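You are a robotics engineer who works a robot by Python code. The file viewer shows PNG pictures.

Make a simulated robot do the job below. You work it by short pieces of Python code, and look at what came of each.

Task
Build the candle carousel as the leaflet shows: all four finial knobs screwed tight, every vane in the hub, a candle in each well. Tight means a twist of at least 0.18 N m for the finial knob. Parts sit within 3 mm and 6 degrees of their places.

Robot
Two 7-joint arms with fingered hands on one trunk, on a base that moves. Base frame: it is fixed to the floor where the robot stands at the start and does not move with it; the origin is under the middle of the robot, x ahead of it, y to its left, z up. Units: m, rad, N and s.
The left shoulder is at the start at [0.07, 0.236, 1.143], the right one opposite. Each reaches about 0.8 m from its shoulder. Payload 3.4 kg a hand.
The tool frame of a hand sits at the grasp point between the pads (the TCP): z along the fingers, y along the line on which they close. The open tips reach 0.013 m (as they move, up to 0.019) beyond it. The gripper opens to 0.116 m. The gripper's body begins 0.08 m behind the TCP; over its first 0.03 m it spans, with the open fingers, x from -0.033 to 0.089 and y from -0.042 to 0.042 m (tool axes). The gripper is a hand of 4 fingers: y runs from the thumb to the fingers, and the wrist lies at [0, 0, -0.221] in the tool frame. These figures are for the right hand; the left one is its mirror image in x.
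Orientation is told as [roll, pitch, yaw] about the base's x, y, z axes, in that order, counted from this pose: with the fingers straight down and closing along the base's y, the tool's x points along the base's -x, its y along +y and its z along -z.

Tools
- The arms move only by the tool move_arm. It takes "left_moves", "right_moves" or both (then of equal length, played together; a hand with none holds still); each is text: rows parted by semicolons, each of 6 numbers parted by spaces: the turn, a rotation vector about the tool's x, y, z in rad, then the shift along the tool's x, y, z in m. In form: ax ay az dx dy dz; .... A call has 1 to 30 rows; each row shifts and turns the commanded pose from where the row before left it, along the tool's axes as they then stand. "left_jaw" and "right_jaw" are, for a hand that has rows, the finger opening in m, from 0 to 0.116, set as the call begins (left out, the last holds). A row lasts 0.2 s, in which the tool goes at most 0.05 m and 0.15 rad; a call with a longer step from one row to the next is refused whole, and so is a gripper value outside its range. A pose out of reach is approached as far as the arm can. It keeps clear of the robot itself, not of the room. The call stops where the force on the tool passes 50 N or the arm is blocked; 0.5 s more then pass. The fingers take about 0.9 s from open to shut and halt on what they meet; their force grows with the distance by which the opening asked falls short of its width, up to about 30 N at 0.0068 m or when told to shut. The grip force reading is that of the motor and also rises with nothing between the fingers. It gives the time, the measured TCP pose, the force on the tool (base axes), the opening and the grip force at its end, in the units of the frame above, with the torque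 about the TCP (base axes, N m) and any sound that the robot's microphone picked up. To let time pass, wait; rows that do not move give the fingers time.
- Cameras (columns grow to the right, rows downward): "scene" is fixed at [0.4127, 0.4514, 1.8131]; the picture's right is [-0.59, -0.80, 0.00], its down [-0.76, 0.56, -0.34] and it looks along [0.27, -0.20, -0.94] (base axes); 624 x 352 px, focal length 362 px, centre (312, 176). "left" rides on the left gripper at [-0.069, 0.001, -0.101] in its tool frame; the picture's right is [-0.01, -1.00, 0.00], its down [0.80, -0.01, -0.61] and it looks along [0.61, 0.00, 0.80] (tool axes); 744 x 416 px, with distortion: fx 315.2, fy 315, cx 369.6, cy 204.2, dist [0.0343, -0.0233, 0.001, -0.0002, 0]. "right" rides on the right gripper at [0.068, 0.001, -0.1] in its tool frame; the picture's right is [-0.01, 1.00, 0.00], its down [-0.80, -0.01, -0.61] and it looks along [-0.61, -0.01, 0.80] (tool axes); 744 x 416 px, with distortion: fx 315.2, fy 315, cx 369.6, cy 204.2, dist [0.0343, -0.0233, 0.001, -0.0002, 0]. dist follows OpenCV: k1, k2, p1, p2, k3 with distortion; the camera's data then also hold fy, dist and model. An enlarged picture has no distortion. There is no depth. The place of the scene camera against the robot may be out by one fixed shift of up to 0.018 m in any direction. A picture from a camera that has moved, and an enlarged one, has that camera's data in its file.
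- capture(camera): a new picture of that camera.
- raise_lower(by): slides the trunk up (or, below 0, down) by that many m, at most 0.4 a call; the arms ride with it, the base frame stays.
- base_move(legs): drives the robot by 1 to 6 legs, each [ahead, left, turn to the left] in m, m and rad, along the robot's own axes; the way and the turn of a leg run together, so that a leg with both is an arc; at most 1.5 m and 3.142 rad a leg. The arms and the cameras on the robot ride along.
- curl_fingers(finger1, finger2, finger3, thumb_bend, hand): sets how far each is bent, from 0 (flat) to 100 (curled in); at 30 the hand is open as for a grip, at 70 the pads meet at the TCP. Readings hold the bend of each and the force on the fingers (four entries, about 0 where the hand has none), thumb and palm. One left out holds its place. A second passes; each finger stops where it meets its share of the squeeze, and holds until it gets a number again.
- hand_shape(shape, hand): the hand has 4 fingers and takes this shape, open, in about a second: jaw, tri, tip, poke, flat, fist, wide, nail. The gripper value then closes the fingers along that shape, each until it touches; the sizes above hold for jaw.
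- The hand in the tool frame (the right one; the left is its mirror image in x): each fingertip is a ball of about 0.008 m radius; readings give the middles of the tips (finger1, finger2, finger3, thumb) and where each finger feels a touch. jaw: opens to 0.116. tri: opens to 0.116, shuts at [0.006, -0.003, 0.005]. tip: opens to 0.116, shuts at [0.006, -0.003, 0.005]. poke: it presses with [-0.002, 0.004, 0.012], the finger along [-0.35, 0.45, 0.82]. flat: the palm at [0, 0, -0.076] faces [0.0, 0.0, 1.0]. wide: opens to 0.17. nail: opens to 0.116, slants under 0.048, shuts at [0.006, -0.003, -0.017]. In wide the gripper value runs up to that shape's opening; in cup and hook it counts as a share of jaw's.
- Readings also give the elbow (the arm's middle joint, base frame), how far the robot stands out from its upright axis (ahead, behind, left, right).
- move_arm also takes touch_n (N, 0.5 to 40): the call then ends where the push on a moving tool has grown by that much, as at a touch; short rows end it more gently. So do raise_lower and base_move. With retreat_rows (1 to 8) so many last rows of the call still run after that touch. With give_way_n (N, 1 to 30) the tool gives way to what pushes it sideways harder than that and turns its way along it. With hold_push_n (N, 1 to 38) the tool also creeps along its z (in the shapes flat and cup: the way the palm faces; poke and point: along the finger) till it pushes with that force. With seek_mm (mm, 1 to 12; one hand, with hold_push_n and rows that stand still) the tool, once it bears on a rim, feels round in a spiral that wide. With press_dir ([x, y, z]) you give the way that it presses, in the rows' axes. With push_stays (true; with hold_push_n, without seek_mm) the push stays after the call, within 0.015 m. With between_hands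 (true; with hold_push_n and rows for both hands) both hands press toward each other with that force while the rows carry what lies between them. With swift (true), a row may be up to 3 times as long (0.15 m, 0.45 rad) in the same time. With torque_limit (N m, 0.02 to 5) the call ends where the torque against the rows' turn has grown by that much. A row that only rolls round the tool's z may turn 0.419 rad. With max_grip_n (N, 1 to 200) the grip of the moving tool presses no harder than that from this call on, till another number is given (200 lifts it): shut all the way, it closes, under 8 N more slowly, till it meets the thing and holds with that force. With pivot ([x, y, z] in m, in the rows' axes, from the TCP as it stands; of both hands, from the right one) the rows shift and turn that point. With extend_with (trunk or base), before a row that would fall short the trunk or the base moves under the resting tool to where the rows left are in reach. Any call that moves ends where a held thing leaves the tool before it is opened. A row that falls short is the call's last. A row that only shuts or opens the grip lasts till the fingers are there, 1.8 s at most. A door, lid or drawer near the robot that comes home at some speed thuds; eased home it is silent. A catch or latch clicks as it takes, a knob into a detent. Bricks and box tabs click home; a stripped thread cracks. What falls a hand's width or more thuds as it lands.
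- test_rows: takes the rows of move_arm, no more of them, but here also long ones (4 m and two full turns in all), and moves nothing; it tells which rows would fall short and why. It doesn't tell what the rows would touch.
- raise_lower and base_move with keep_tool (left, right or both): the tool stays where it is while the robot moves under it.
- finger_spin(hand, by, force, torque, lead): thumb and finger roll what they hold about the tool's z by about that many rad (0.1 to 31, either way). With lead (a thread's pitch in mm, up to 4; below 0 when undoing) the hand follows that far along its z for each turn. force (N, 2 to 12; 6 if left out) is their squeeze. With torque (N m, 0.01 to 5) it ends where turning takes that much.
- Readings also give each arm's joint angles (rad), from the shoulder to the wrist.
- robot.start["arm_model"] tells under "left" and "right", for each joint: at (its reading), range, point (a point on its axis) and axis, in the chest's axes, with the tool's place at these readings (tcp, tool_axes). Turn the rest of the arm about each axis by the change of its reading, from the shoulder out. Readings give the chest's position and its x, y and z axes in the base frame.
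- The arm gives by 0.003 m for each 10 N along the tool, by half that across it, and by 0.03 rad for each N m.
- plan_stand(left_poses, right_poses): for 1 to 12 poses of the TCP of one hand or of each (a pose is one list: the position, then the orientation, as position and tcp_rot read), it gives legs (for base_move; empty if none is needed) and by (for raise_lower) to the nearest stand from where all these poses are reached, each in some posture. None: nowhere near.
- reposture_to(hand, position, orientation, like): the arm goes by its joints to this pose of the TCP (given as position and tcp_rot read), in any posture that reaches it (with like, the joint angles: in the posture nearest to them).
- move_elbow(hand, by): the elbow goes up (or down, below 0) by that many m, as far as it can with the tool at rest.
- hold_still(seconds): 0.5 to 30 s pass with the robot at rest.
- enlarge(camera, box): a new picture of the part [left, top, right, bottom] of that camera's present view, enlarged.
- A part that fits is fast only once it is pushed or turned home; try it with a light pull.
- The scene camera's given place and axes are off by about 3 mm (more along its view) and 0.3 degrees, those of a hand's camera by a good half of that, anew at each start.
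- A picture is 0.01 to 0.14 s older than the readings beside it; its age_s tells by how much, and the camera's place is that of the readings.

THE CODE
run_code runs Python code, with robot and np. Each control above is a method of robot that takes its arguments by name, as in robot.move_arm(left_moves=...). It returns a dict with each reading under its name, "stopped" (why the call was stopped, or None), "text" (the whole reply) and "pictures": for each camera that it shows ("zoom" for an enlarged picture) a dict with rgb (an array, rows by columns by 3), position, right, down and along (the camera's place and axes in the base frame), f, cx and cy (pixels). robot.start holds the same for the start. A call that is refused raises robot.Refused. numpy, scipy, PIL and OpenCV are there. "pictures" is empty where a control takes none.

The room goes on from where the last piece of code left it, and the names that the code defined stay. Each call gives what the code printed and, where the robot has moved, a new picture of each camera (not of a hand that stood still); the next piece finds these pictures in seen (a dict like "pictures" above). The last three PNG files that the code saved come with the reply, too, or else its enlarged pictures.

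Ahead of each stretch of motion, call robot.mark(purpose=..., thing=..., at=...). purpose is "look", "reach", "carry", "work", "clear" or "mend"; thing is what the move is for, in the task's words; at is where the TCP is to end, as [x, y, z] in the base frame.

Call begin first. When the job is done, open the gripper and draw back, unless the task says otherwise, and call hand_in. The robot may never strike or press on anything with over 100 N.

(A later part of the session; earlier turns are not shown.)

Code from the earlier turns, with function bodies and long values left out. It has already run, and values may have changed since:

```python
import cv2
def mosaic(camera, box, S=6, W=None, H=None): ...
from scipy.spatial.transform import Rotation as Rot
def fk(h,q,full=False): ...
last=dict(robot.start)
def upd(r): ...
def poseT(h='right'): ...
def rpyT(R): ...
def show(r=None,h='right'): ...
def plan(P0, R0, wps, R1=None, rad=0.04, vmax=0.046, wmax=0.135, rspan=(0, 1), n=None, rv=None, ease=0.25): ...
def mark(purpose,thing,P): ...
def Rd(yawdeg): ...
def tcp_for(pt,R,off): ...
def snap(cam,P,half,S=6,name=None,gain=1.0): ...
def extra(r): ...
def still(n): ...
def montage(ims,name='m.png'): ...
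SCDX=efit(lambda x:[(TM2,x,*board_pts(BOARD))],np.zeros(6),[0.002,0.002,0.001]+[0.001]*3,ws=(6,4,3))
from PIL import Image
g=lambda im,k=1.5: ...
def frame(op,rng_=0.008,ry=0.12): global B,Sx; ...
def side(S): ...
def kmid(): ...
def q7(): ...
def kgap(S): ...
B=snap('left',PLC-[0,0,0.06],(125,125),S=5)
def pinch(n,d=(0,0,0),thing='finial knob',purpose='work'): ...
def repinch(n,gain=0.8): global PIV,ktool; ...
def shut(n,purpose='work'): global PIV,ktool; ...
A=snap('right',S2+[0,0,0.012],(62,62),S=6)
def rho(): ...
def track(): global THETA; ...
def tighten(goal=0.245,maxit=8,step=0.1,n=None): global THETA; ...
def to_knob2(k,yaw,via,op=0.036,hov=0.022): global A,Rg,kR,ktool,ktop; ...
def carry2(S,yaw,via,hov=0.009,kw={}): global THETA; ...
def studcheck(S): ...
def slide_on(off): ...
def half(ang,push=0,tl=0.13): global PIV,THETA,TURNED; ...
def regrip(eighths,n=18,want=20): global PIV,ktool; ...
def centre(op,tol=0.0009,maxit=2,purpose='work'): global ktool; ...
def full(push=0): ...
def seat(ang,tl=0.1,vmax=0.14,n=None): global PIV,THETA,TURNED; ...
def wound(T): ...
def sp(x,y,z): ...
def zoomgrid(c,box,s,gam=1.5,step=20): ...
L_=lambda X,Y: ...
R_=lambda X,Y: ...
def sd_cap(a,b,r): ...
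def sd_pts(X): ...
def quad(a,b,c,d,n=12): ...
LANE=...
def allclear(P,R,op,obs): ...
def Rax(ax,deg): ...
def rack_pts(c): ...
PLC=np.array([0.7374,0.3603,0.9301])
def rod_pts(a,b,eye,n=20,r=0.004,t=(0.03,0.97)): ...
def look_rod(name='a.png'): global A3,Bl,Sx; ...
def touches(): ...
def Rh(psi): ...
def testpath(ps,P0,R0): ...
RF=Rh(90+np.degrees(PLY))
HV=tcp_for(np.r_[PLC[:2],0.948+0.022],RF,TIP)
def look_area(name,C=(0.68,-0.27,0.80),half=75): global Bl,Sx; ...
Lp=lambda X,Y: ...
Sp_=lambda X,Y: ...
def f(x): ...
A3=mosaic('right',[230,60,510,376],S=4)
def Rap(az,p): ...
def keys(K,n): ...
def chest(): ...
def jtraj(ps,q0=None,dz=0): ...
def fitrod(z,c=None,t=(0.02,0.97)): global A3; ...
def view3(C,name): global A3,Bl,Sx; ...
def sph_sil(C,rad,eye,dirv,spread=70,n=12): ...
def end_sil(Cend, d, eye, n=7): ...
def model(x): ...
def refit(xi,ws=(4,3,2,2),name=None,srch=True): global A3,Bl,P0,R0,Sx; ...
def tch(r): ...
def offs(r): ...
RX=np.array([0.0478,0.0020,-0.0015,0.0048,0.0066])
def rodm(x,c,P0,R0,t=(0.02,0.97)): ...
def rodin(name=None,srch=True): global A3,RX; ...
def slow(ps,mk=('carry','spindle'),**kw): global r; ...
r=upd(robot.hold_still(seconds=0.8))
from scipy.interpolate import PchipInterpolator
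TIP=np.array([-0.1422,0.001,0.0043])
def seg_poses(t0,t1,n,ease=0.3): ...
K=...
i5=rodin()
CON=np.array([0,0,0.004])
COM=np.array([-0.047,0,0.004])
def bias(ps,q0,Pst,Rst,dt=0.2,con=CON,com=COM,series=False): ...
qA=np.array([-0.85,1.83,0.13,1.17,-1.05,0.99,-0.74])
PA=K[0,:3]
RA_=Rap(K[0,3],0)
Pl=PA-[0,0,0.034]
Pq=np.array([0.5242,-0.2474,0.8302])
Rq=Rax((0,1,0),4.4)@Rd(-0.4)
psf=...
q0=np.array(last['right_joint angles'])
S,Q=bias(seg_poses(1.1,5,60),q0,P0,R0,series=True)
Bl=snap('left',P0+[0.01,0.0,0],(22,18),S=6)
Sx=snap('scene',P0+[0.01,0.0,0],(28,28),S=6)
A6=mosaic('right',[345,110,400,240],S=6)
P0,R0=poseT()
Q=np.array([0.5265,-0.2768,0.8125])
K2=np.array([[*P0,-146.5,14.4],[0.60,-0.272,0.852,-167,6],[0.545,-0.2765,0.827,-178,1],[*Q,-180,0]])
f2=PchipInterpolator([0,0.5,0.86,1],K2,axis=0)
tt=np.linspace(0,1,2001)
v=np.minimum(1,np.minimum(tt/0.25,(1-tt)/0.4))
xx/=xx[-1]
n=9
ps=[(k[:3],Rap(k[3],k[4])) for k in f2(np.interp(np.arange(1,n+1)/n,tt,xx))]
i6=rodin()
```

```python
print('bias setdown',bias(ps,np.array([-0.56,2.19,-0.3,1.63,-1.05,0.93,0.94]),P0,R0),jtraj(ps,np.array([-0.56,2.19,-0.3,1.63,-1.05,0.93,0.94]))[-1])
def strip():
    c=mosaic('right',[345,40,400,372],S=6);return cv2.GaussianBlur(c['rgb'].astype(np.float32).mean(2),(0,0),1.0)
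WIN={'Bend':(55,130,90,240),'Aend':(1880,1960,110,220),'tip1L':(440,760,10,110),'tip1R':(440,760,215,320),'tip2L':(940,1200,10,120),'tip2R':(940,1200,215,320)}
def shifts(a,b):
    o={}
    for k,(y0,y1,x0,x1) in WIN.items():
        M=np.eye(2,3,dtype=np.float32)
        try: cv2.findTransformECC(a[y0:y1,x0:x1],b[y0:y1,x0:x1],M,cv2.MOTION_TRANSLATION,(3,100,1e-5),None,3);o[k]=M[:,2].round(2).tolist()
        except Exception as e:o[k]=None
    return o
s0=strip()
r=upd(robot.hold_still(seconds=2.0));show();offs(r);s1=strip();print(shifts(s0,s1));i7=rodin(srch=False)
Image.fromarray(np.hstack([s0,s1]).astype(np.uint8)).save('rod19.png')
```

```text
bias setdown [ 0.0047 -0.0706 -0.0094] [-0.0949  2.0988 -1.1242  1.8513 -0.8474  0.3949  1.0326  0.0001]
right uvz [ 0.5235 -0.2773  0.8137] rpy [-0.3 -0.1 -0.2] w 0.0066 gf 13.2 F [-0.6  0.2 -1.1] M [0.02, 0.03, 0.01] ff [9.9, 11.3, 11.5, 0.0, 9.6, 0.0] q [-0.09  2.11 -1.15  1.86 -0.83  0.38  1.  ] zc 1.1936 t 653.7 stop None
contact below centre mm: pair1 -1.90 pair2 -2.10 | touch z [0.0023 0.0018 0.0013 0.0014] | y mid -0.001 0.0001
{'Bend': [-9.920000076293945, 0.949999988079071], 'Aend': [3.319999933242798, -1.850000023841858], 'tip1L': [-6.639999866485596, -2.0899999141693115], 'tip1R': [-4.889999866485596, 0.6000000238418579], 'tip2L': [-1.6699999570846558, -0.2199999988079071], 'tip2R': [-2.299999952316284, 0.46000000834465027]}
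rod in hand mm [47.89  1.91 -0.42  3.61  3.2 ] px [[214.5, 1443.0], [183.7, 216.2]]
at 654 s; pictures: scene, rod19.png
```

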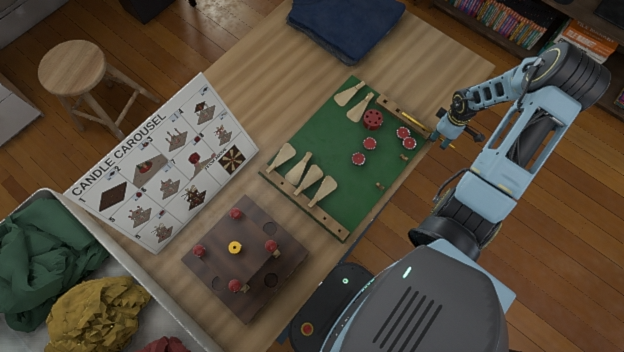

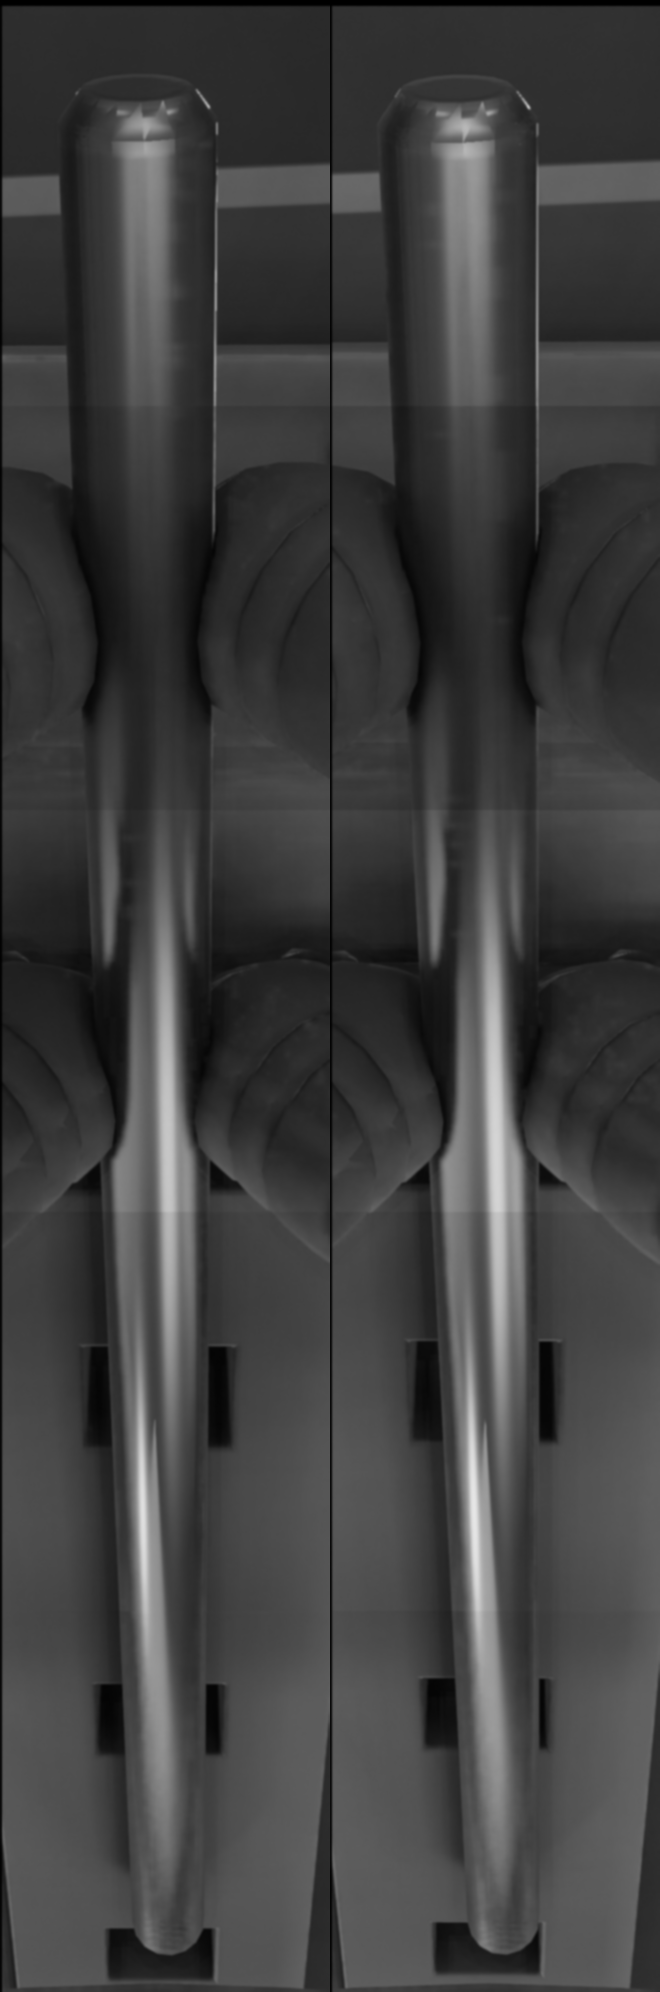

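```python
P0,R0=poseT();mark('mend','spindle',P0+[0,0,-0.0015])
r=upd(robot.move_arm(right_moves='0 0 0 0 0 0; 0 0 0 0 0 0.0008; 0 0 0 0 0 0.0007; '+still(3),right_jaw=0.013));show();extra(r)
RX=np.array([0.04777,0.0015,0.0,0.0048,0.0070])
i8=rodin();look_rod('rod20.png');Image.fromarray(i8).save('rod21.png');print(poseT()[0],rpyT(poseT()[1]))
```

```text
right uvz [ 0.5236 -0.2774  0.8103] rpy [-0.3 -0.2 -0.2] w 0.0101 gf 0.0 F [ 0.3 -0.3  0.1] M [0.0, -0.02, 0.0] ff [0.2, 0.1, 0.1, 0.1, 0.2, 0.0] q [-0.09  2.1  -1.15  1.86 -0.83  0.37  1.  ] zc 1.1936 t 655.5 stop None
  >> right_mean force: [-0.04, 0.15, 0.11]
rod in hand mm [48.25  1.64  0.04  4.18  6.81] px [[212.9, 1438.5], [190.0, 200.6]]
[ 0.5244 -0.278   0.8128] [-0.4484 -0.1637 -0.0172]
at 656 s; pictures: scene, right, rod20.png, rod21.png
```

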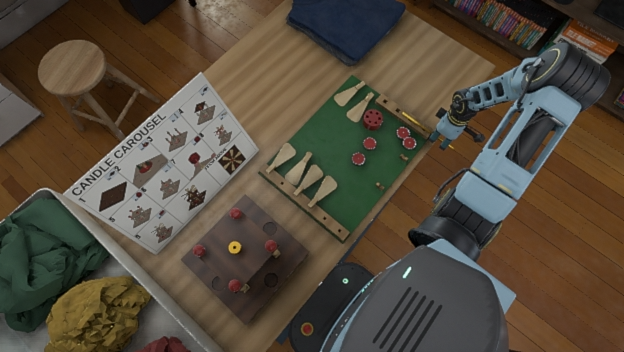

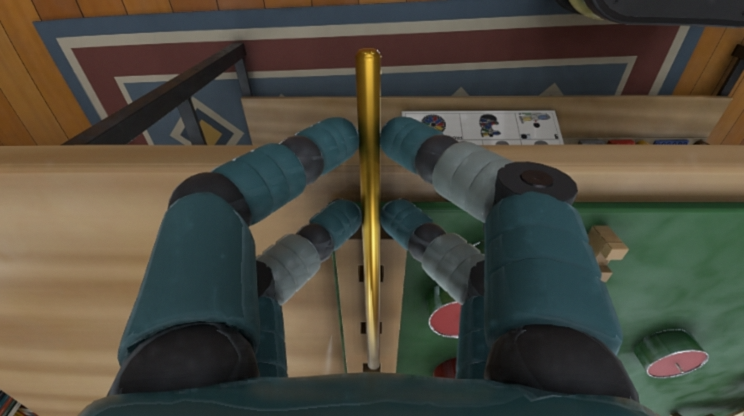

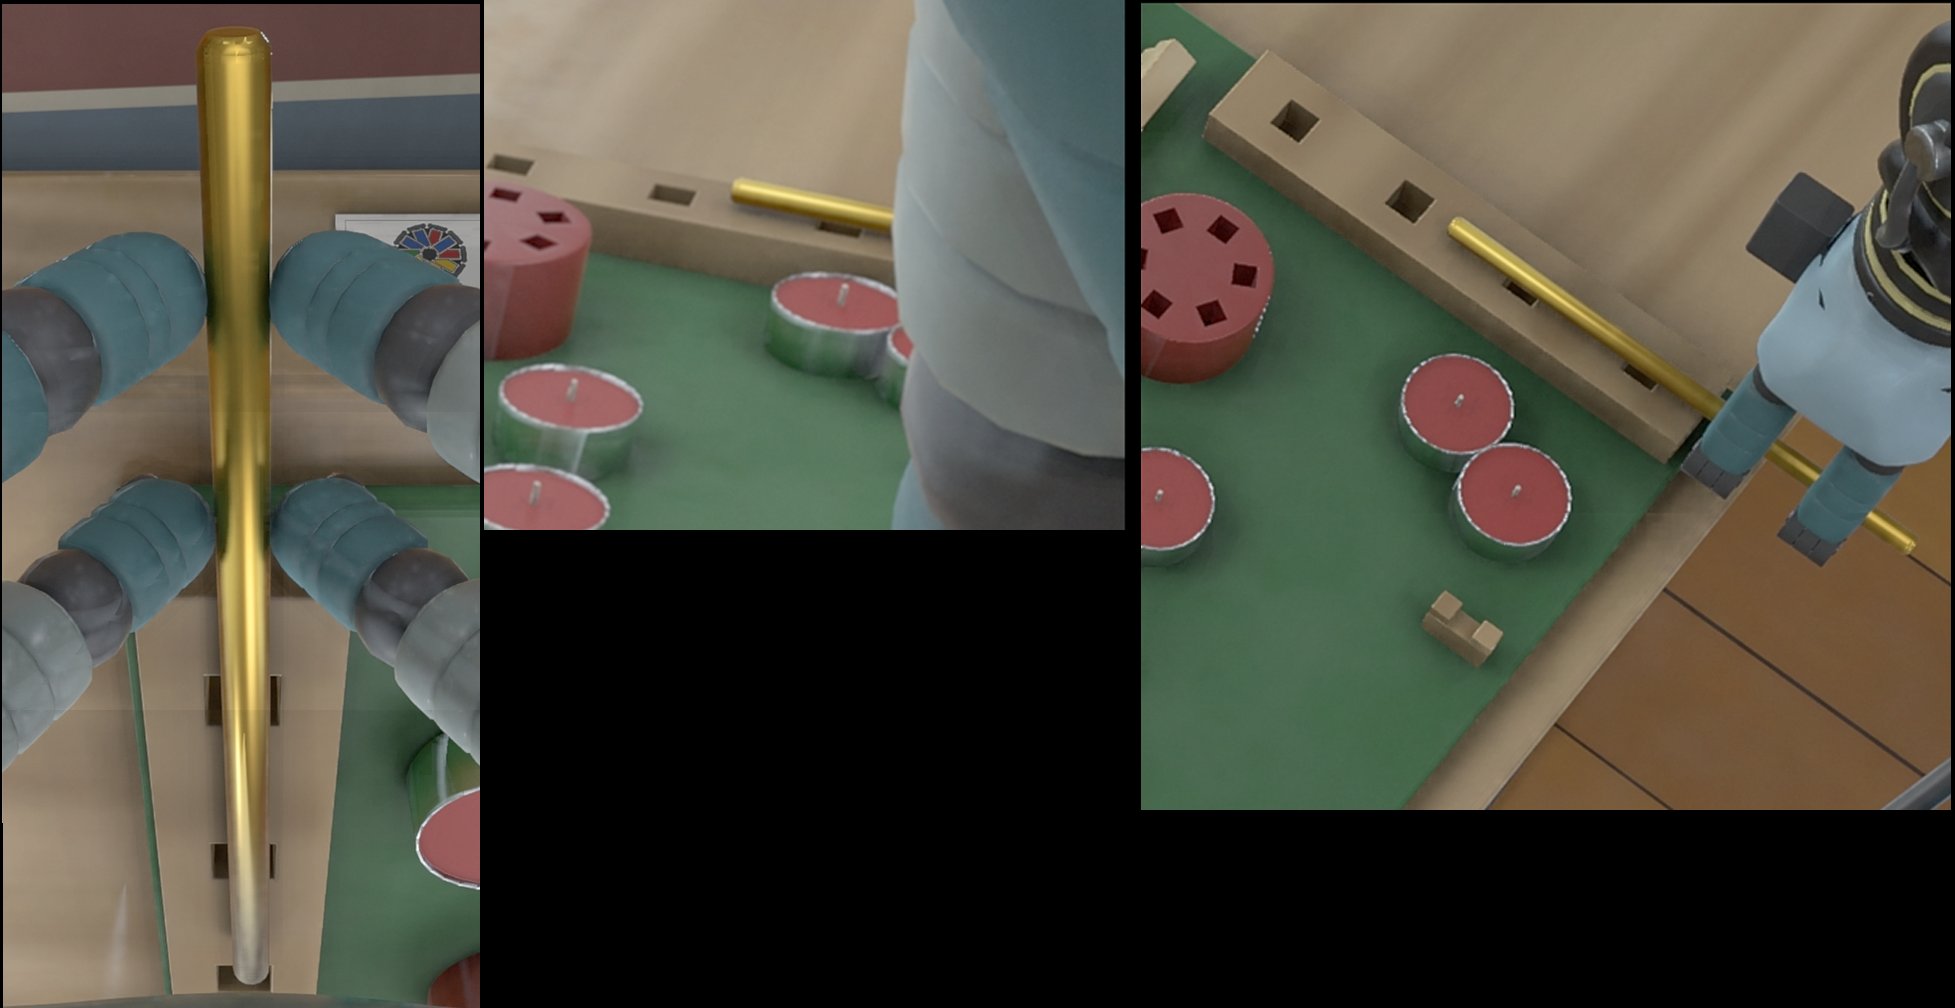

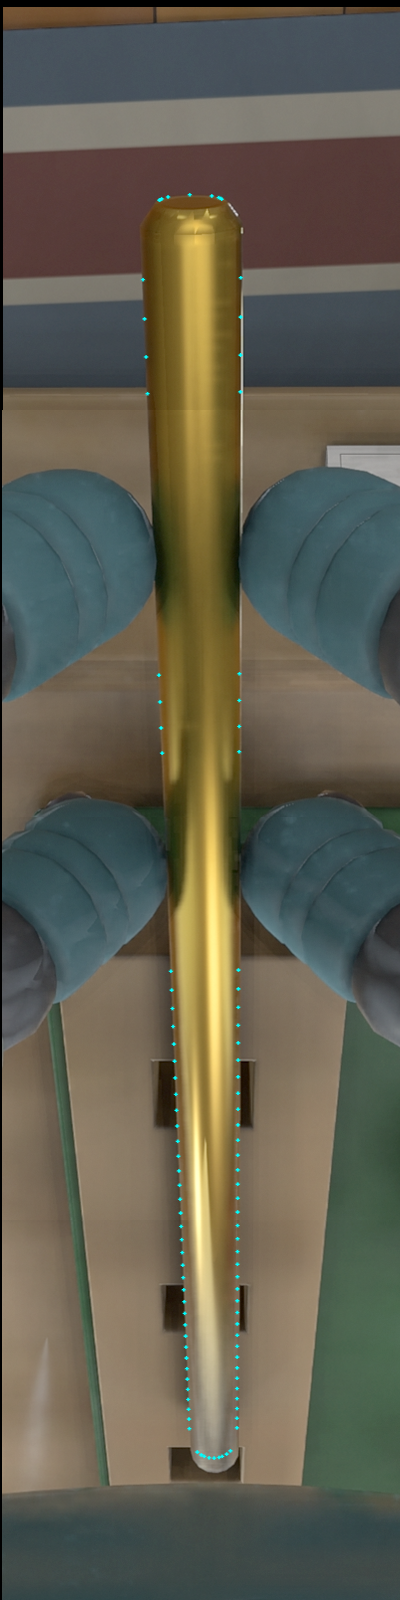

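```python
print(last['right_fingertips'],last['right_bend'])
r=upd(robot.move_arm(right_moves=still(3),right_jaw=0.017));show();extra(r);print(last['right_fingertips'])
RX=np.array([0.04777,0.0015,0.0,0.003,0.0070])
i8=rodin();Image.fromarray(i8).save('rod21.png');print(poseT()[0],rpyT(poseT()[1]))
```

```text
[[0.0191, 0.0113, 0.004], [-0.0185, 0.0121, 0.0043], [-0.0195, -0.0115, 0.0041], [0.0192, -0.0118, 0.0042]] [68.0, 68.0, 67.0, 66.0]
right uvz [ 0.5236 -0.2774  0.8102] rpy [-0.3 -0.2 -0.2] w 0.0167 gf 0.0 F [-0.5  0.3 -0.8] M [-0.03, 0.02, -0.03] ff [0.0, 0.0, 0.0, 0.0, 0.0, 0.1] q [-0.09  2.1  -1.15  1.86 -0.83  0.37  1.  ] zc 1.1936 t 656.7 stop None
  >> right_mean force: [0.27, -0.09, 0.14]
[[0.0198, 0.0154, 0.004], [-0.0194, 0.0172, 0.005], [-0.0193, -0.0155, 0.0054], [0.0197, -0.0162, 0.0048]]
rod in hand mm [47.94  1.78  0.    3.76  6.49] px [[213.7, 1441.9], [189.5, 205.8]]
[ 0.5243 -0.278   0.8127] [-0.4411 -0.1607 -0.0174]
at 657 s; pictures: scene, right, rod21.png
```

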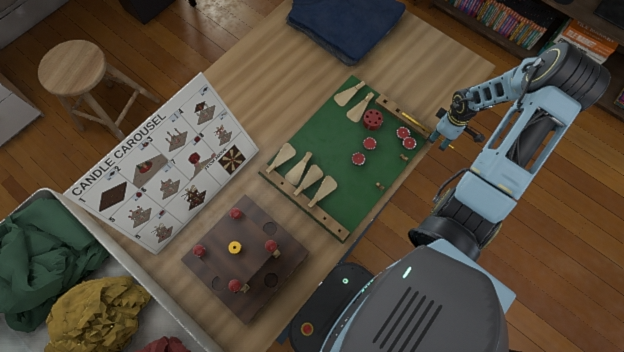

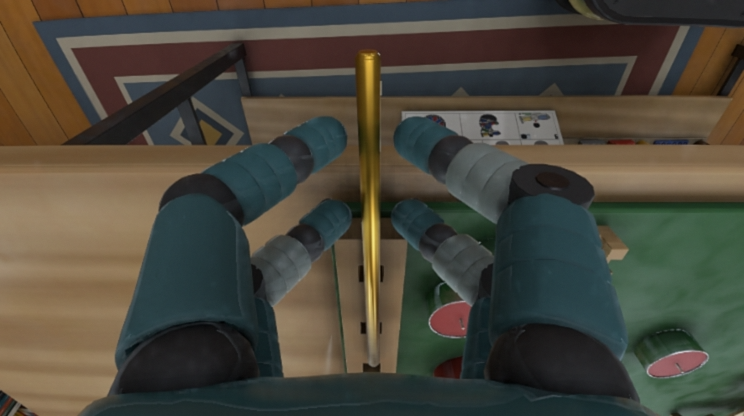

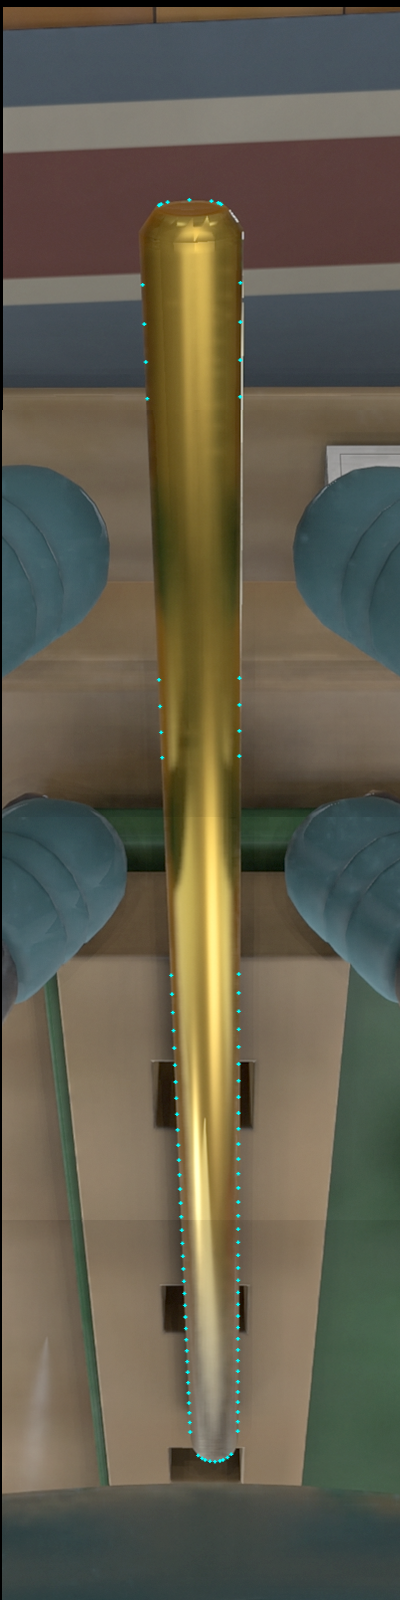

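```python
P0,R0=poseT();mark('mend','spindle',P0)
r=upd(robot.move_arm(right_moves=still(3),right_jaw=0.0,max_grip_n=7));show();extra(r);print(last['right_fingertips']);offs(r)
i9=rodin('rod22.png')
def timed(K,knots,n,e0=0.2,e1=0.3,vmax=0.046,wmax=0.13):
    f=PchipInterpolator(knots,K,axis=0);t=np.linspace(knots[0],knots[-1],601);k=f(t);Rs=Rot.from_matrix([Rap(a,p) for a,p in k[:,3:]])
    c=np.maximum(np.linalg.norm(np.diff(k[:,:3],axis=0),axis=1)/vmax,(Rs[:-1].inv()*Rs[1:]).magnitude()/wmax);T=np.r_[0,np.cumsum(c)]
    tt=np.linspace(0,1,2001);v=np.minimum(1,np.minimum(tt/e0,(1-tt)/e1));x=np.cumsum(v);x/=x[-1];print('rows at full speed',T[-1].round(1),'needed',(T[-1]/(1-e0/2-e1/2)).round(1))
    return [(q[:3],Rap(q[3],q[4])) for q in f(np.interp(np.interp(np.arange(1,n+1)/n,tt,x)*T[-1],T,t))]
P0,R0=poseT();TIP=np.array([-0.1421,0.0015,0.004])
a0=np.degrees(np.arctan2(R0[1,0],R0[0,0]))%-360;print(a0)
K3=np.array([[*P0,a0,0],[0.53,-0.272,0.848,-183,6],[0.555,-0.245,0.895,-194,21],[0.62,-0.155,0.975,-222,49],[0.70,0.0,1.062,-255,78],[0.738,0.19,1.108,-269,90],[0.7359,0.3563,1.105,-271.1,90]])
PS=timed(K3,[0,0.45,1,2,3,4,4.8],28)
J=jtraj(PS);print(np.c_[J.round(2),np.array([P+R@TIP for P,R in PS]).round(3)][::2]);print(testpath(PS,P0,R0)[:150])
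```

```text
right uvz [ 0.5241 -0.2774  0.8115] rpy [-0.3 -0.2 -0. ] w 0.004 gf 6.9 F [0.3 0.1 0.1] M [0.0, 0.02, 0.02] ff [6.7, 6.4, 6.2, 0.1, 6.9, 0.0] q [-0.09  2.1  -1.14  1.85 -0.83  0.38  1.  ] zc 1.1936 t 658.1 stop None
  >> right_mean force: [-0.07, 0.14, -0.28]
  >> right_touch: [[0.0189, 0.006, 0.004], [-0.018, 0.0048, 0.0041], [-0.0186, -0.0028, 0.0029], [0.0176, -0.0021, 0.0028]]
[[0.0191, 0.0109, 0.0048], [-0.0195, 0.0095, 0.0038], [-0.0193, -0.0092, 0.0037], [0.0184, -0.0085, 0.0044]]
contact below centre mm: pair1 -1.20 pair2 -0.25 | touch z [0.004  0.0041 0.0029 0.0028] | y mid 0.0012 0.0001
rod in hand mm [47.86 -1.34  3.32  3.29  5.85] px [[195.1, 1445.0], [232.2, 208.5]]
-179.92224429535113
rows at full speed 22.7 needed 30.3
[[-0.1    2.11  -1.12   1.85  -0.83   0.4    1.02   0.     0.668 -0.276  0.81 ]
 [-0.16   2.2   -1.03   1.88  -0.81   0.53   1.12   0.     0.67  -0.278  0.828]
 [-0.28   2.27  -0.84   1.84  -0.76   0.77   1.3    0.     0.678 -0.278  0.837]
 [-0.43   2.3   -0.61   1.7   -0.65   1.11   1.47   0.     0.685 -0.27   0.845]
 [-0.58   2.3   -0.42   1.53  -0.49   1.42   1.62   0.     0.688 -0.249  0.853]
 [-0.72   2.3   -0.28   1.39  -0.29   1.66   1.78   0.     0.688 -0.213  0.866]
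 [-0.79   2.3   -0.2    1.32  -0.06   1.81   1.96   0.     0.69  -0.161  0.882]
 [-0.77   2.28  -0.16   1.39   0.18   1.82   2.16   0.     0.697 -0.092  0.903]
 [-0.67   2.28  -0.13   1.62   0.43   1.64   2.31   0.     0.714  0.008  0.931]
 [-0.65   2.29   0.     1.86   0.66   1.38   2.32   0.     0.733  0.118  0.957]
 [-0.75   2.36   0.23   2.02   0.87   1.11   2.22   0.     0.739  0.216  0.966]
 [-0.88   2.45   0.44   2.07   1.05   0.93   2.1    0.     0.739  0.287  0.965]
 [-0.97   2.53   0.58   2.06   1.18   0.84   2.01   0.     0.738  0.334  0.964]
 [-1.03   2.57   0.66   2.05   1.23   0.78   1.98   0.     0.738  0.357  0.963]]
every row is in reach
right fingertips at the last pose, as now bent (base frame): [[0.648, 0.518, 1.126], [0.647, 0.518, 1.088], [0.628, 0.514, 1.087
at 658 s; pictures: scene, right, rod22.png
```

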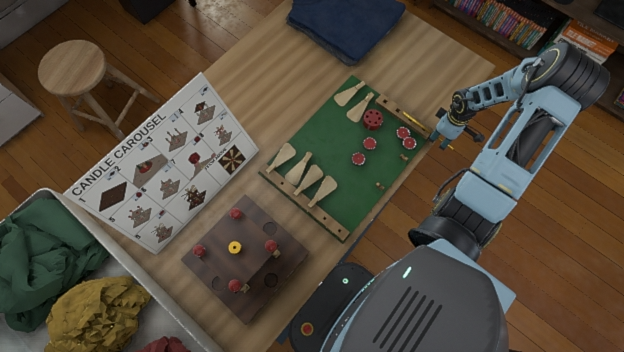

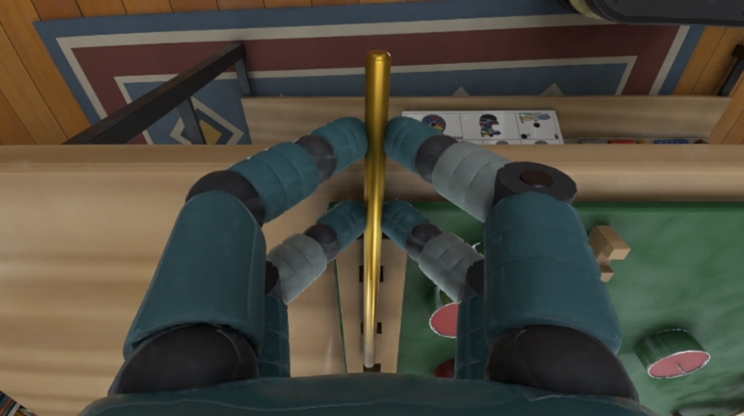

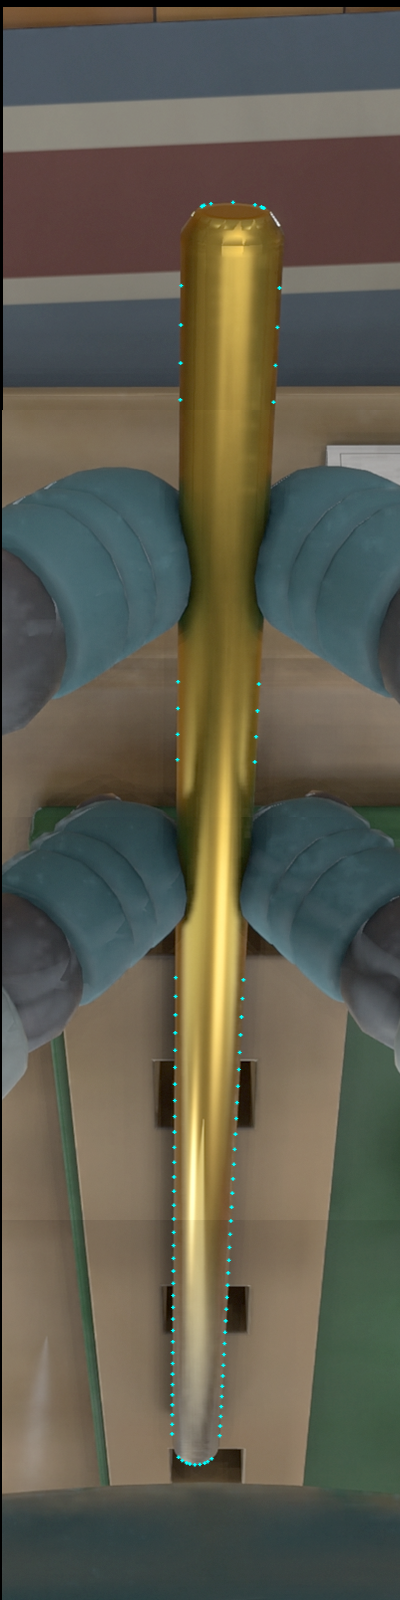

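```python
P0,R0=poseT();mark('mend','spindle',P0+[0,0,0.0009])
r=upd(robot.move_arm(right_moves='0 0 0 0 0 0; 0 0 0 0 0 -0.0009; '+still(3),right_jaw=0.017));show();extra(r)
RX=np.array([0.0479,0.0,0.0015,0.0047,0.0074]);i8=rodin('rod23.png');print(last['right_fingertips'])
```

```text
right uvz [ 0.523 -0.278  0.811] rpy [-0.3 -0.2 -0. ] w 0.017 gf 0.1 F [-0.6 -0.5 -0.2] M [0.0, 0.03, -0.03] ff [0.0, 0.0, 0.0, 0.0, 0.1, 0.1] q [-0.09  2.1  -1.15  1.86 -0.83  0.38  1.  ] zc 1.1936 t 659.9 stop None
  >> right_mean force: [0.06, 0.24, 0.18]
rod in hand mm [48.08 -2.32  3.75  3.7   6.85] px [[189.2, 1441.9], [237.5, 202.4]]
[[0.0184, 0.0173, 0.0054], [-0.0193, 0.0169, 0.0047], [-0.0193, -0.0154, 0.0044], [0.02, -0.0176, 0.0044]]
at 660 s; pictures: scene, right, rod23.png
```

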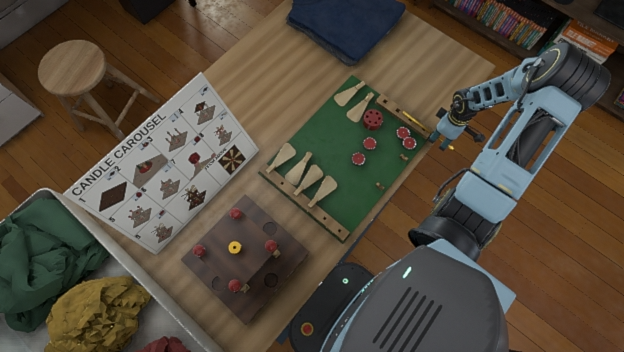

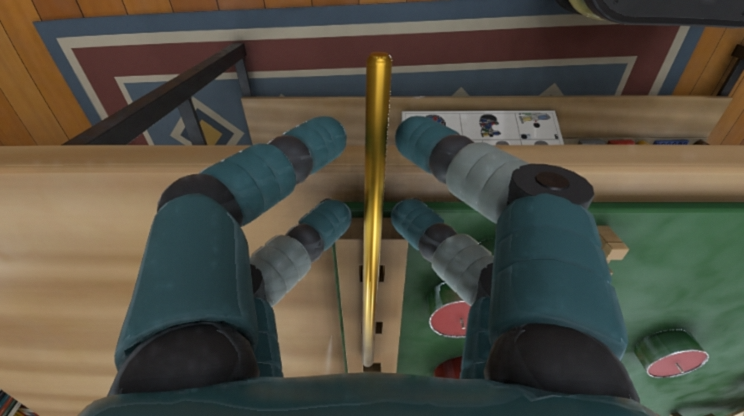

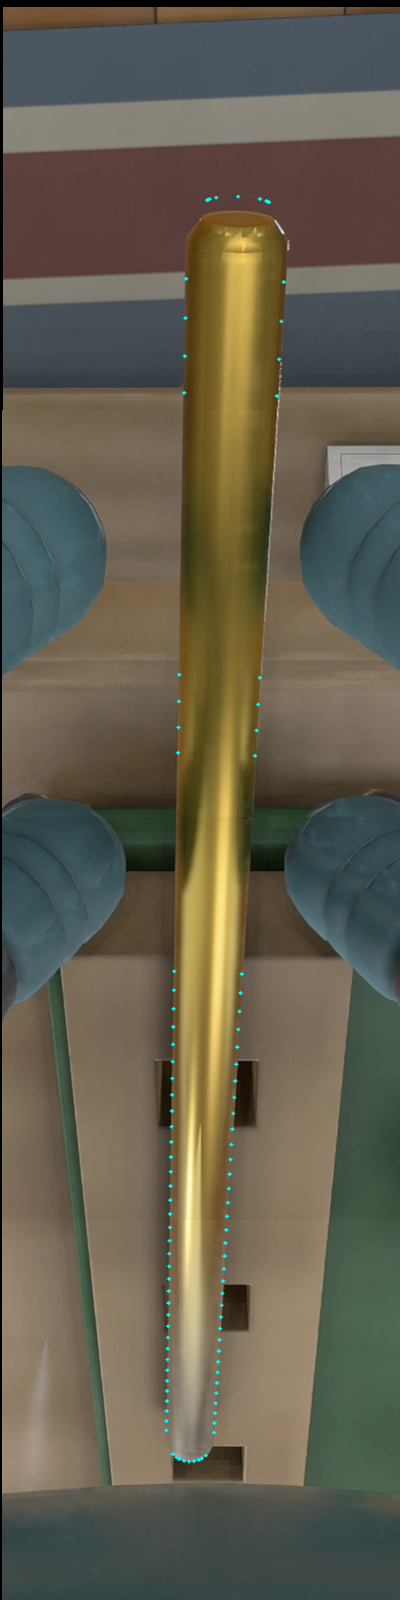

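```python
def rackrows(im):
    gI=cv2.GaussianBlur(im.astype(np.float32).mean(2),(0,0),1.0);o=[]
    for y0,y1,x0,x1 in((1270,1298,230,243),(1435,1460,220,238),(1045,1072,244,252)):
        p=np.gradient(gI[y0:y1,x0:x1].mean(1));j=p.argmin();w=-p[j-2:j+3];o.append(round(y0+j+float((w*np.arange(-2,3)).sum()/w.sum()),2))
    return o
print('before',rackrows(i9),'now',rackrows(i8))
mark('mend','spindle',poseT()[0]+[0,0,0.0006])
r=upd(robot.move_arm(right_moves='0 0 0 0 0.0006 -0.0006; '+still(2)));show()
RX=np.array([0.0470,-0.002,0.0037,0.0047,0.0074]);i10=rodin('rod24.png');print(rackrows(i10))
```

```text
before [np.float64(1286.07), np.float64(1448.65), np.float64(1060.92)] now [np.float64(1284.15), np.float64(1446.09), np.float64(1060.69)]
right uvz [ 0.523  -0.278   0.8109] rpy [-0.3 -0.2 -0.2] w 0.017 gf 0.0 F [0.2 0.5 0.7] M [0.02, 0.02, -0.02] ff [0.0, 0.1, 0.0, 0.0, 0.0, 0.1] q [-0.09  2.1  -1.15  1.86 -0.83  0.38  1.  ] zc 1.1936 t 660.6 stop None
rod in hand mm [47.12 -2.35  3.71  4.17  6.8 ] px [[189.2, 1442.0], [236.8, 215.9]]
[np.float64(1284.15), np.float64(1446.1), np.float64(1060.7)]
at 661 s; pictures: scene, rod24.png
```

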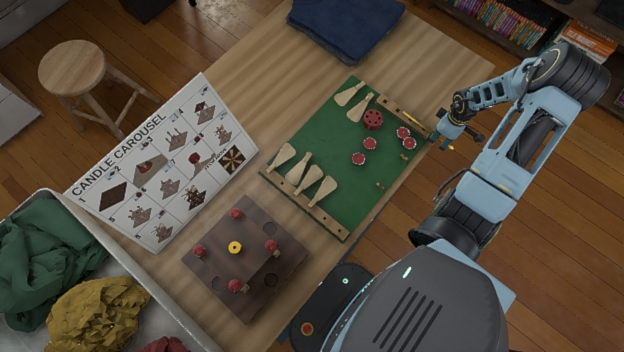

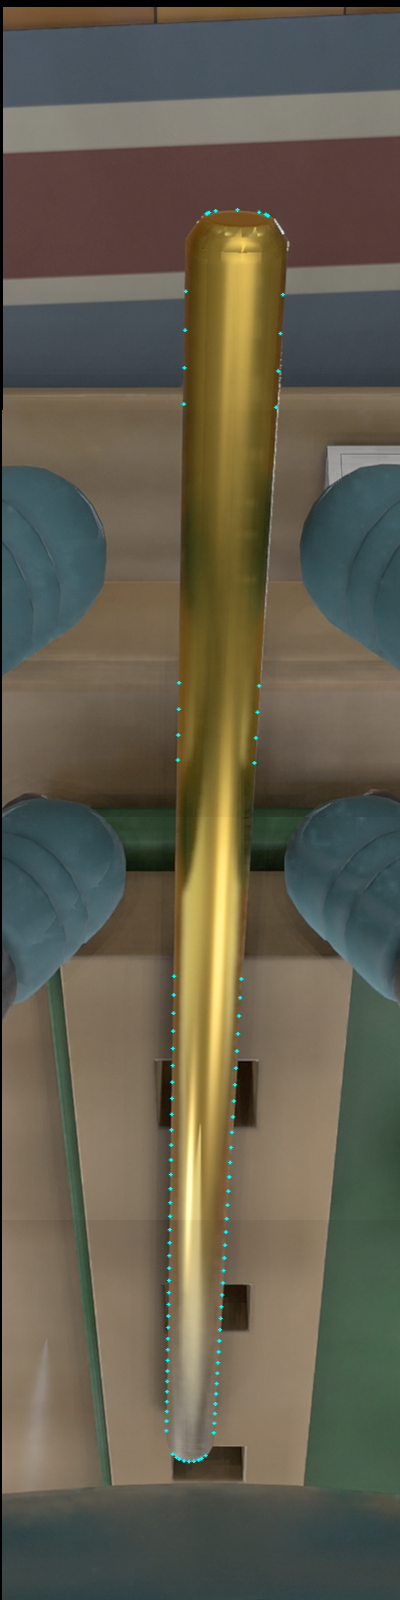

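```python
mark('mend','spindle',poseT()[0])
r=upd(robot.move_arm(right_moves=still(3),right_jaw=0.0,max_grip_n=7));show();extra(r);print(last['right_fingertips']);offs(r)
i11=rodin('rod25.png');print(rackrows(i11))
```

```text
right uvz [ 0.5231 -0.2781  0.8107] rpy [-0.3 -0.2 -0. ] w 0.0043 gf 7.7 F [0.3 0.  0.4] M [0.01, 0.01, 0.01] ff [6.5, 6.3, 6.1, 0.0, 6.9, 0.0] q [-0.09  2.1  -1.15  1.86 -0.83  0.38  1.  ] zc 1.1936 t 661.9 stop None
  >> right_mean force: [-0.19, -0.27, 0.29]
  >> right_touch: [[0.0188, 0.0038, 0.0039], [-0.0192, 0.0033, 0.0029], [-0.0189, -0.0038, 0.0041], [0.0196, -0.004, 0.0037]]
[[0.0195, 0.0102, 0.0038], [-0.0191, 0.0087, 0.0054], [-0.0199, -0.0103, 0.0034], [0.0194, -0.0096, 0.0035]]
contact below centre mm: pair1 0.15 pair2 -0.90 | touch z [0.0039 0.0029 0.0041 0.0037] | y mid 0.0003 -0.0008
rod in hand mm [47.05 -0.92  1.42  3.83  6.17] px [[197.7, 1444.1], [207.7, 218.9]]
[np.float64(1286.06), np.float64(1447.89), np.float64(1062.21)]
at 662 s; pictures: scene, right, rod25.png
```

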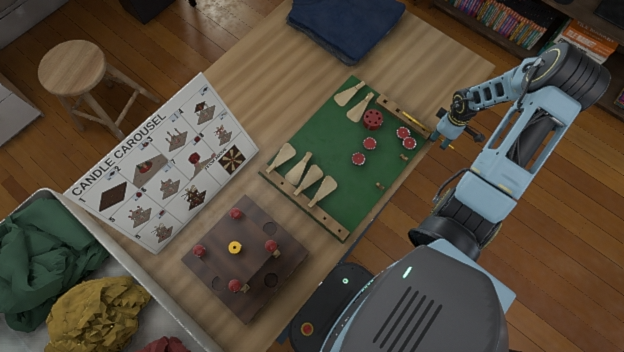

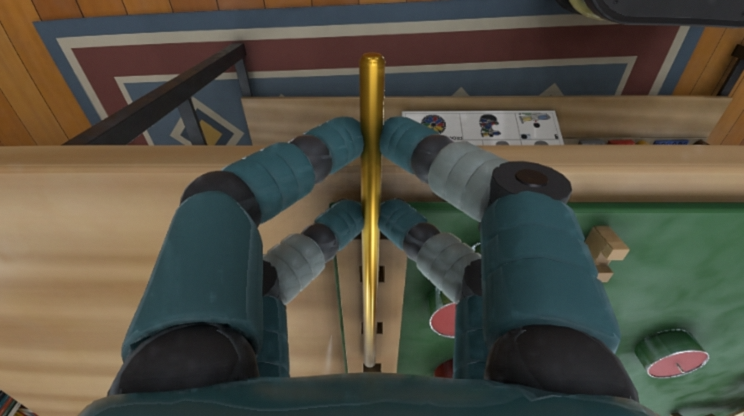

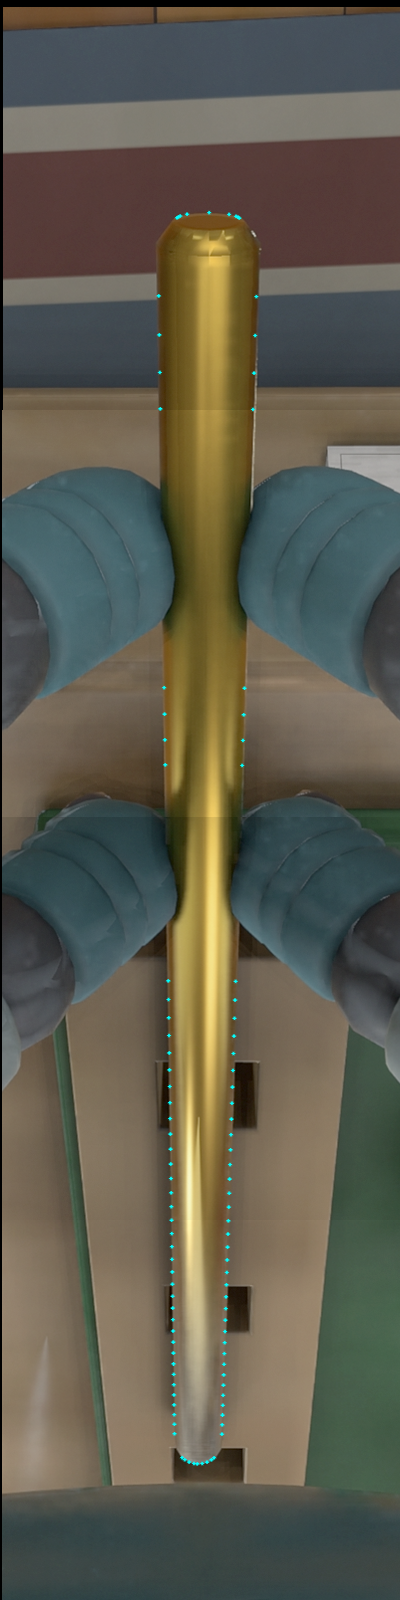

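```python
P0,R0=poseT();TIP=np.array([-0.143,-0.0005,0.004]);a0=np.degrees(np.arctan2(R0[1,0],R0[0,0]))%-360
RF=Rap(-271.1,90);HV=tcp_for(np.r_[PLC[:2],0.948+0.016],RF,TIP);print(HV)
K3=np.array([[*P0,a0,0],[0.53,-0.272,0.848,-183,6],[0.555,-0.245,0.895,-194,21],[0.62,-0.155,0.975,-222,49],[0.70,0.0,1.062,-255,78],[0.738,0.19,1.11,-269,90],[*HV,-271.1,90]])
PS=timed(K3,[0,0.45,1,2,3,4,4.8],30,e0=0.18,e1=0.28)
slow(PS,max_grip_n=8.5);offs(r);print(last['right_fingertips'])
```

```text
[0.7378 0.3563 1.107 ]
rows at full speed 22.7 needed 29.5
right uvz [0.7432 0.2765 1.1132] rpy [-155.    89.3  114.5] w 0.0 gf 5.9 F [-0.1 -0.1  0. ] M [-0.02, 0.01, -0.02] ff [0.0, 0.0, 0.0, 0.0, 0.0, 0.1] q [-0.89  2.37  0.48  2.07  0.97  0.91  2.17] zc 1.1933 t 667.6 stop stopped in row 27 (right hand): the held thing left the tool; the commanded pose is now the measured one
  >> stopped in row 27 (right hand): the held thing left the tool; the commanded pose is now the measured one
touch [None, None, None, None]
[[0.0187, 0.0065, 0.006], [-0.0188, 0.0066, 0.0049], [-0.0197, -0.0069, 0.0043], [0.0198, -0.0056, 0.0062]]
at 668 s; pictures: scene, right
```

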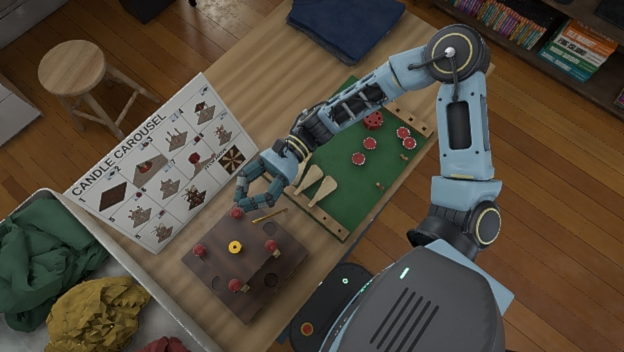

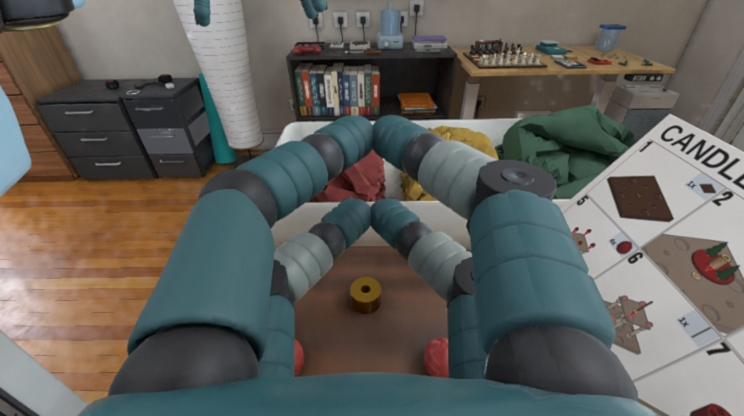

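```python
def look_frame(name,C=(0.74,0.25,0.86)):
    global Sx,Bl
    Sx=snap('scene',np.array(C),(60,60),S=6);Sx['dx']=SCDX.copy()
    Bl=snap('left',np.array(C)+[0,0.04,0],(110,100),S=4);Bl['dx']=B['dx'].copy()
    montage([cv2.resize(g(Sx['rgb']),None,fx=1.4,fy=1.4,interpolation=cv2.INTER_CUBIC),cv2.resize(g(Bl['rgb'],1.7)[::-1,::-1],None,fx=1.25,fy=1.25,interpolation=cv2.INTER_CUBIC)],name)
look_frame('rod26.png')
print([l for l in r['text'].split('\n') if 'sound' in l or 'thud' in l])
```

```text
[]
at 668 s; pictures: none, as the robot has not moved
```

View /workdir/runs/start0/rod26.png

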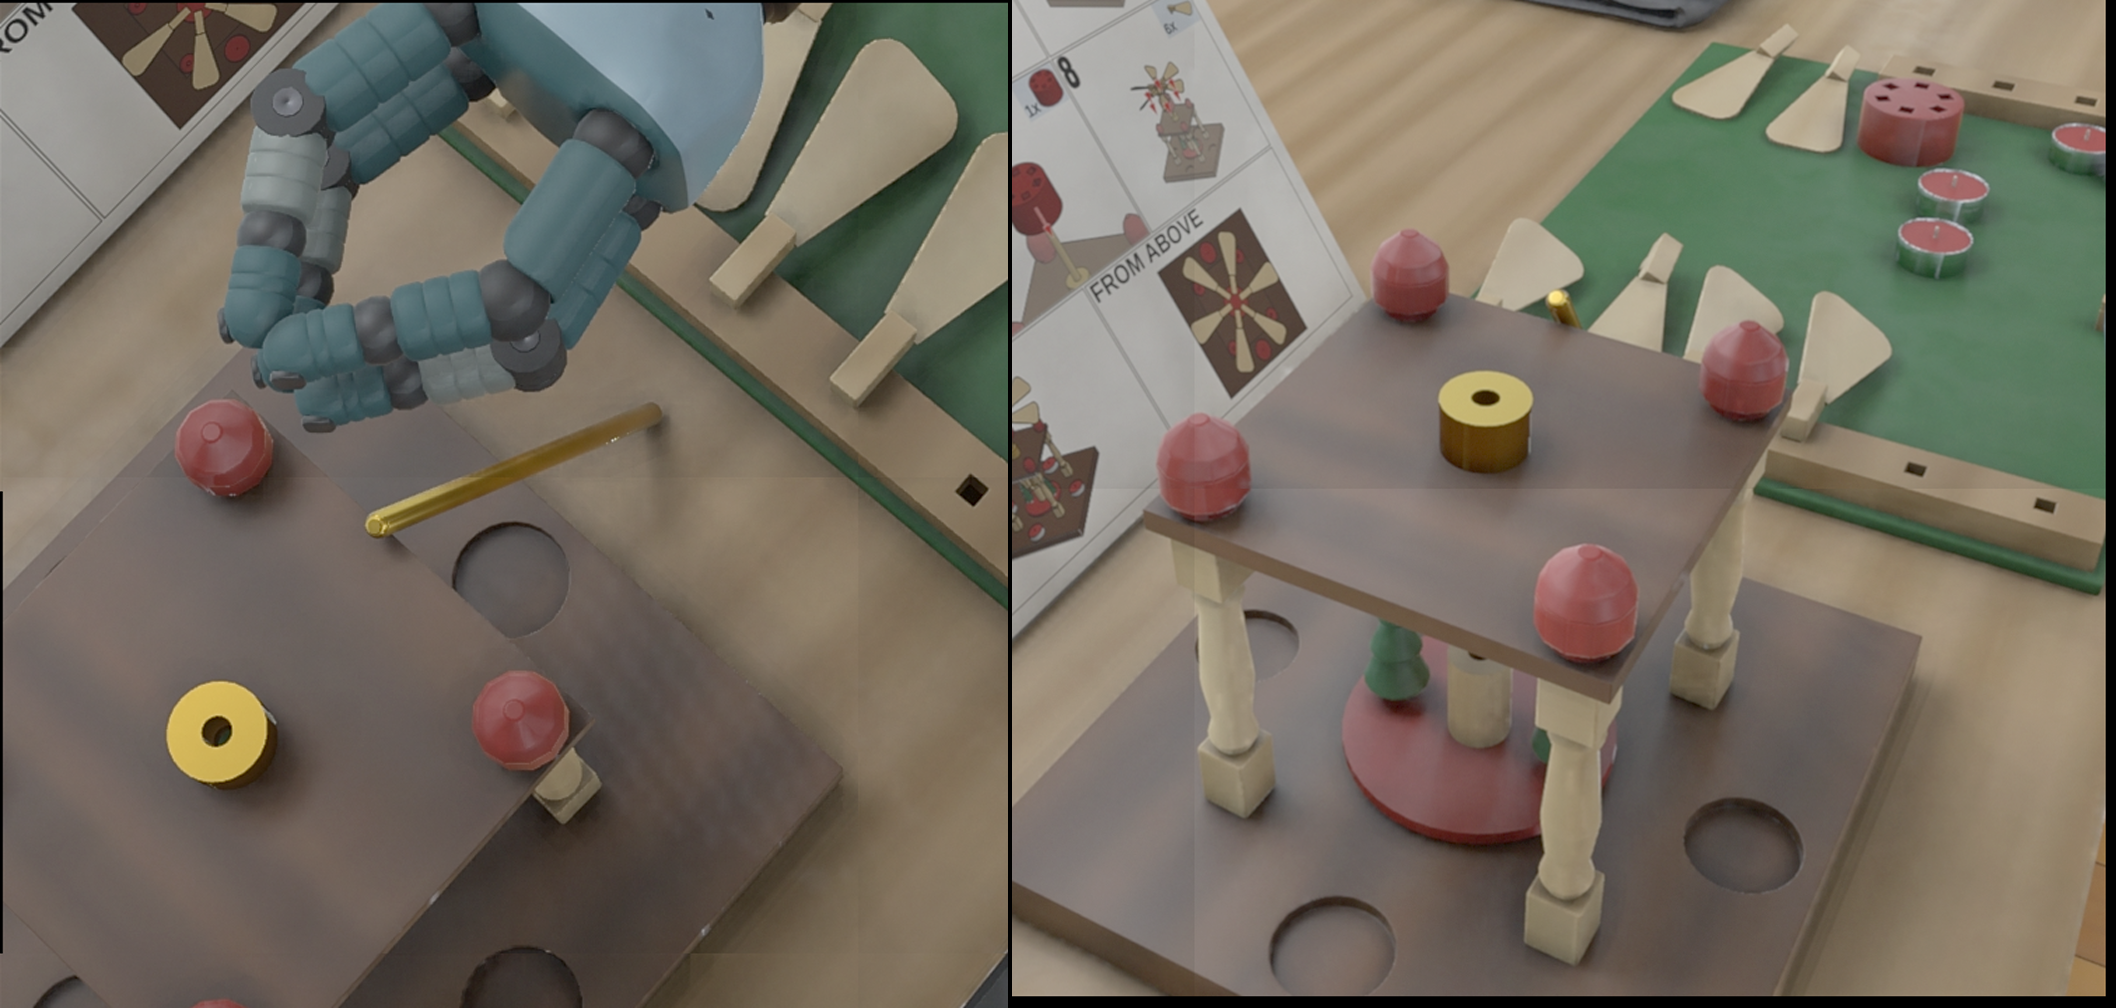

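```python
S,Q=bias(PS,np.array([-0.09,2.1,-1.15,1.86,-0.83,0.38,1.0]),K3[0,:3],Rap(K3[0,3],0),series=True);print(S[1::2].round(3))
A['dx']=None
x,y=frame(-0.003)
Sx=snap('scene',np.array([0.74,0.25,0.86]),(60,60),S=6);Sx['dx']=SCDX.copy()
Bl=snap('left',np.array([0.745,0.29,0.94]),(16,16),S=6);Bl['dx']=B['dx'].copy()
montage([zoomgrid(Sx,(240,260,500,400),4),zoomgrid(Bl,(0,0,192,192),4,1.7)],'a.png')
```

```text
[[-0.001 -0.004 -0.   ]
 [-0.003 -0.022 -0.001]
 [-0.009 -0.063  0.008]
 [-0.022 -0.109  0.021]
 [-0.035 -0.136  0.031]
 [-0.047 -0.142  0.049]
 [-0.06  -0.133  0.075]
 [-0.083 -0.125  0.106]
 [-0.12  -0.106  0.13 ]
 [-0.14  -0.06   0.146]
 [-0.131  0.008  0.16 ]
 [-0.116  0.066  0.161]
 [-0.113  0.098  0.157]
 [-0.114  0.109  0.154]
 [-0.116  0.109  0.155]]
efit n 247 inl 184 med 0.44
board moved [0.     0.0001] 0.02 left dx [ 0.0005  0.0004 -0.0008 -0.0001  0.0003  0.001 ]
efit n 237 inl 128 med 0.89
plate moved [ 0.0004 -0.0008] 0.01
at 668 s; pictures: m.png, a.png
```

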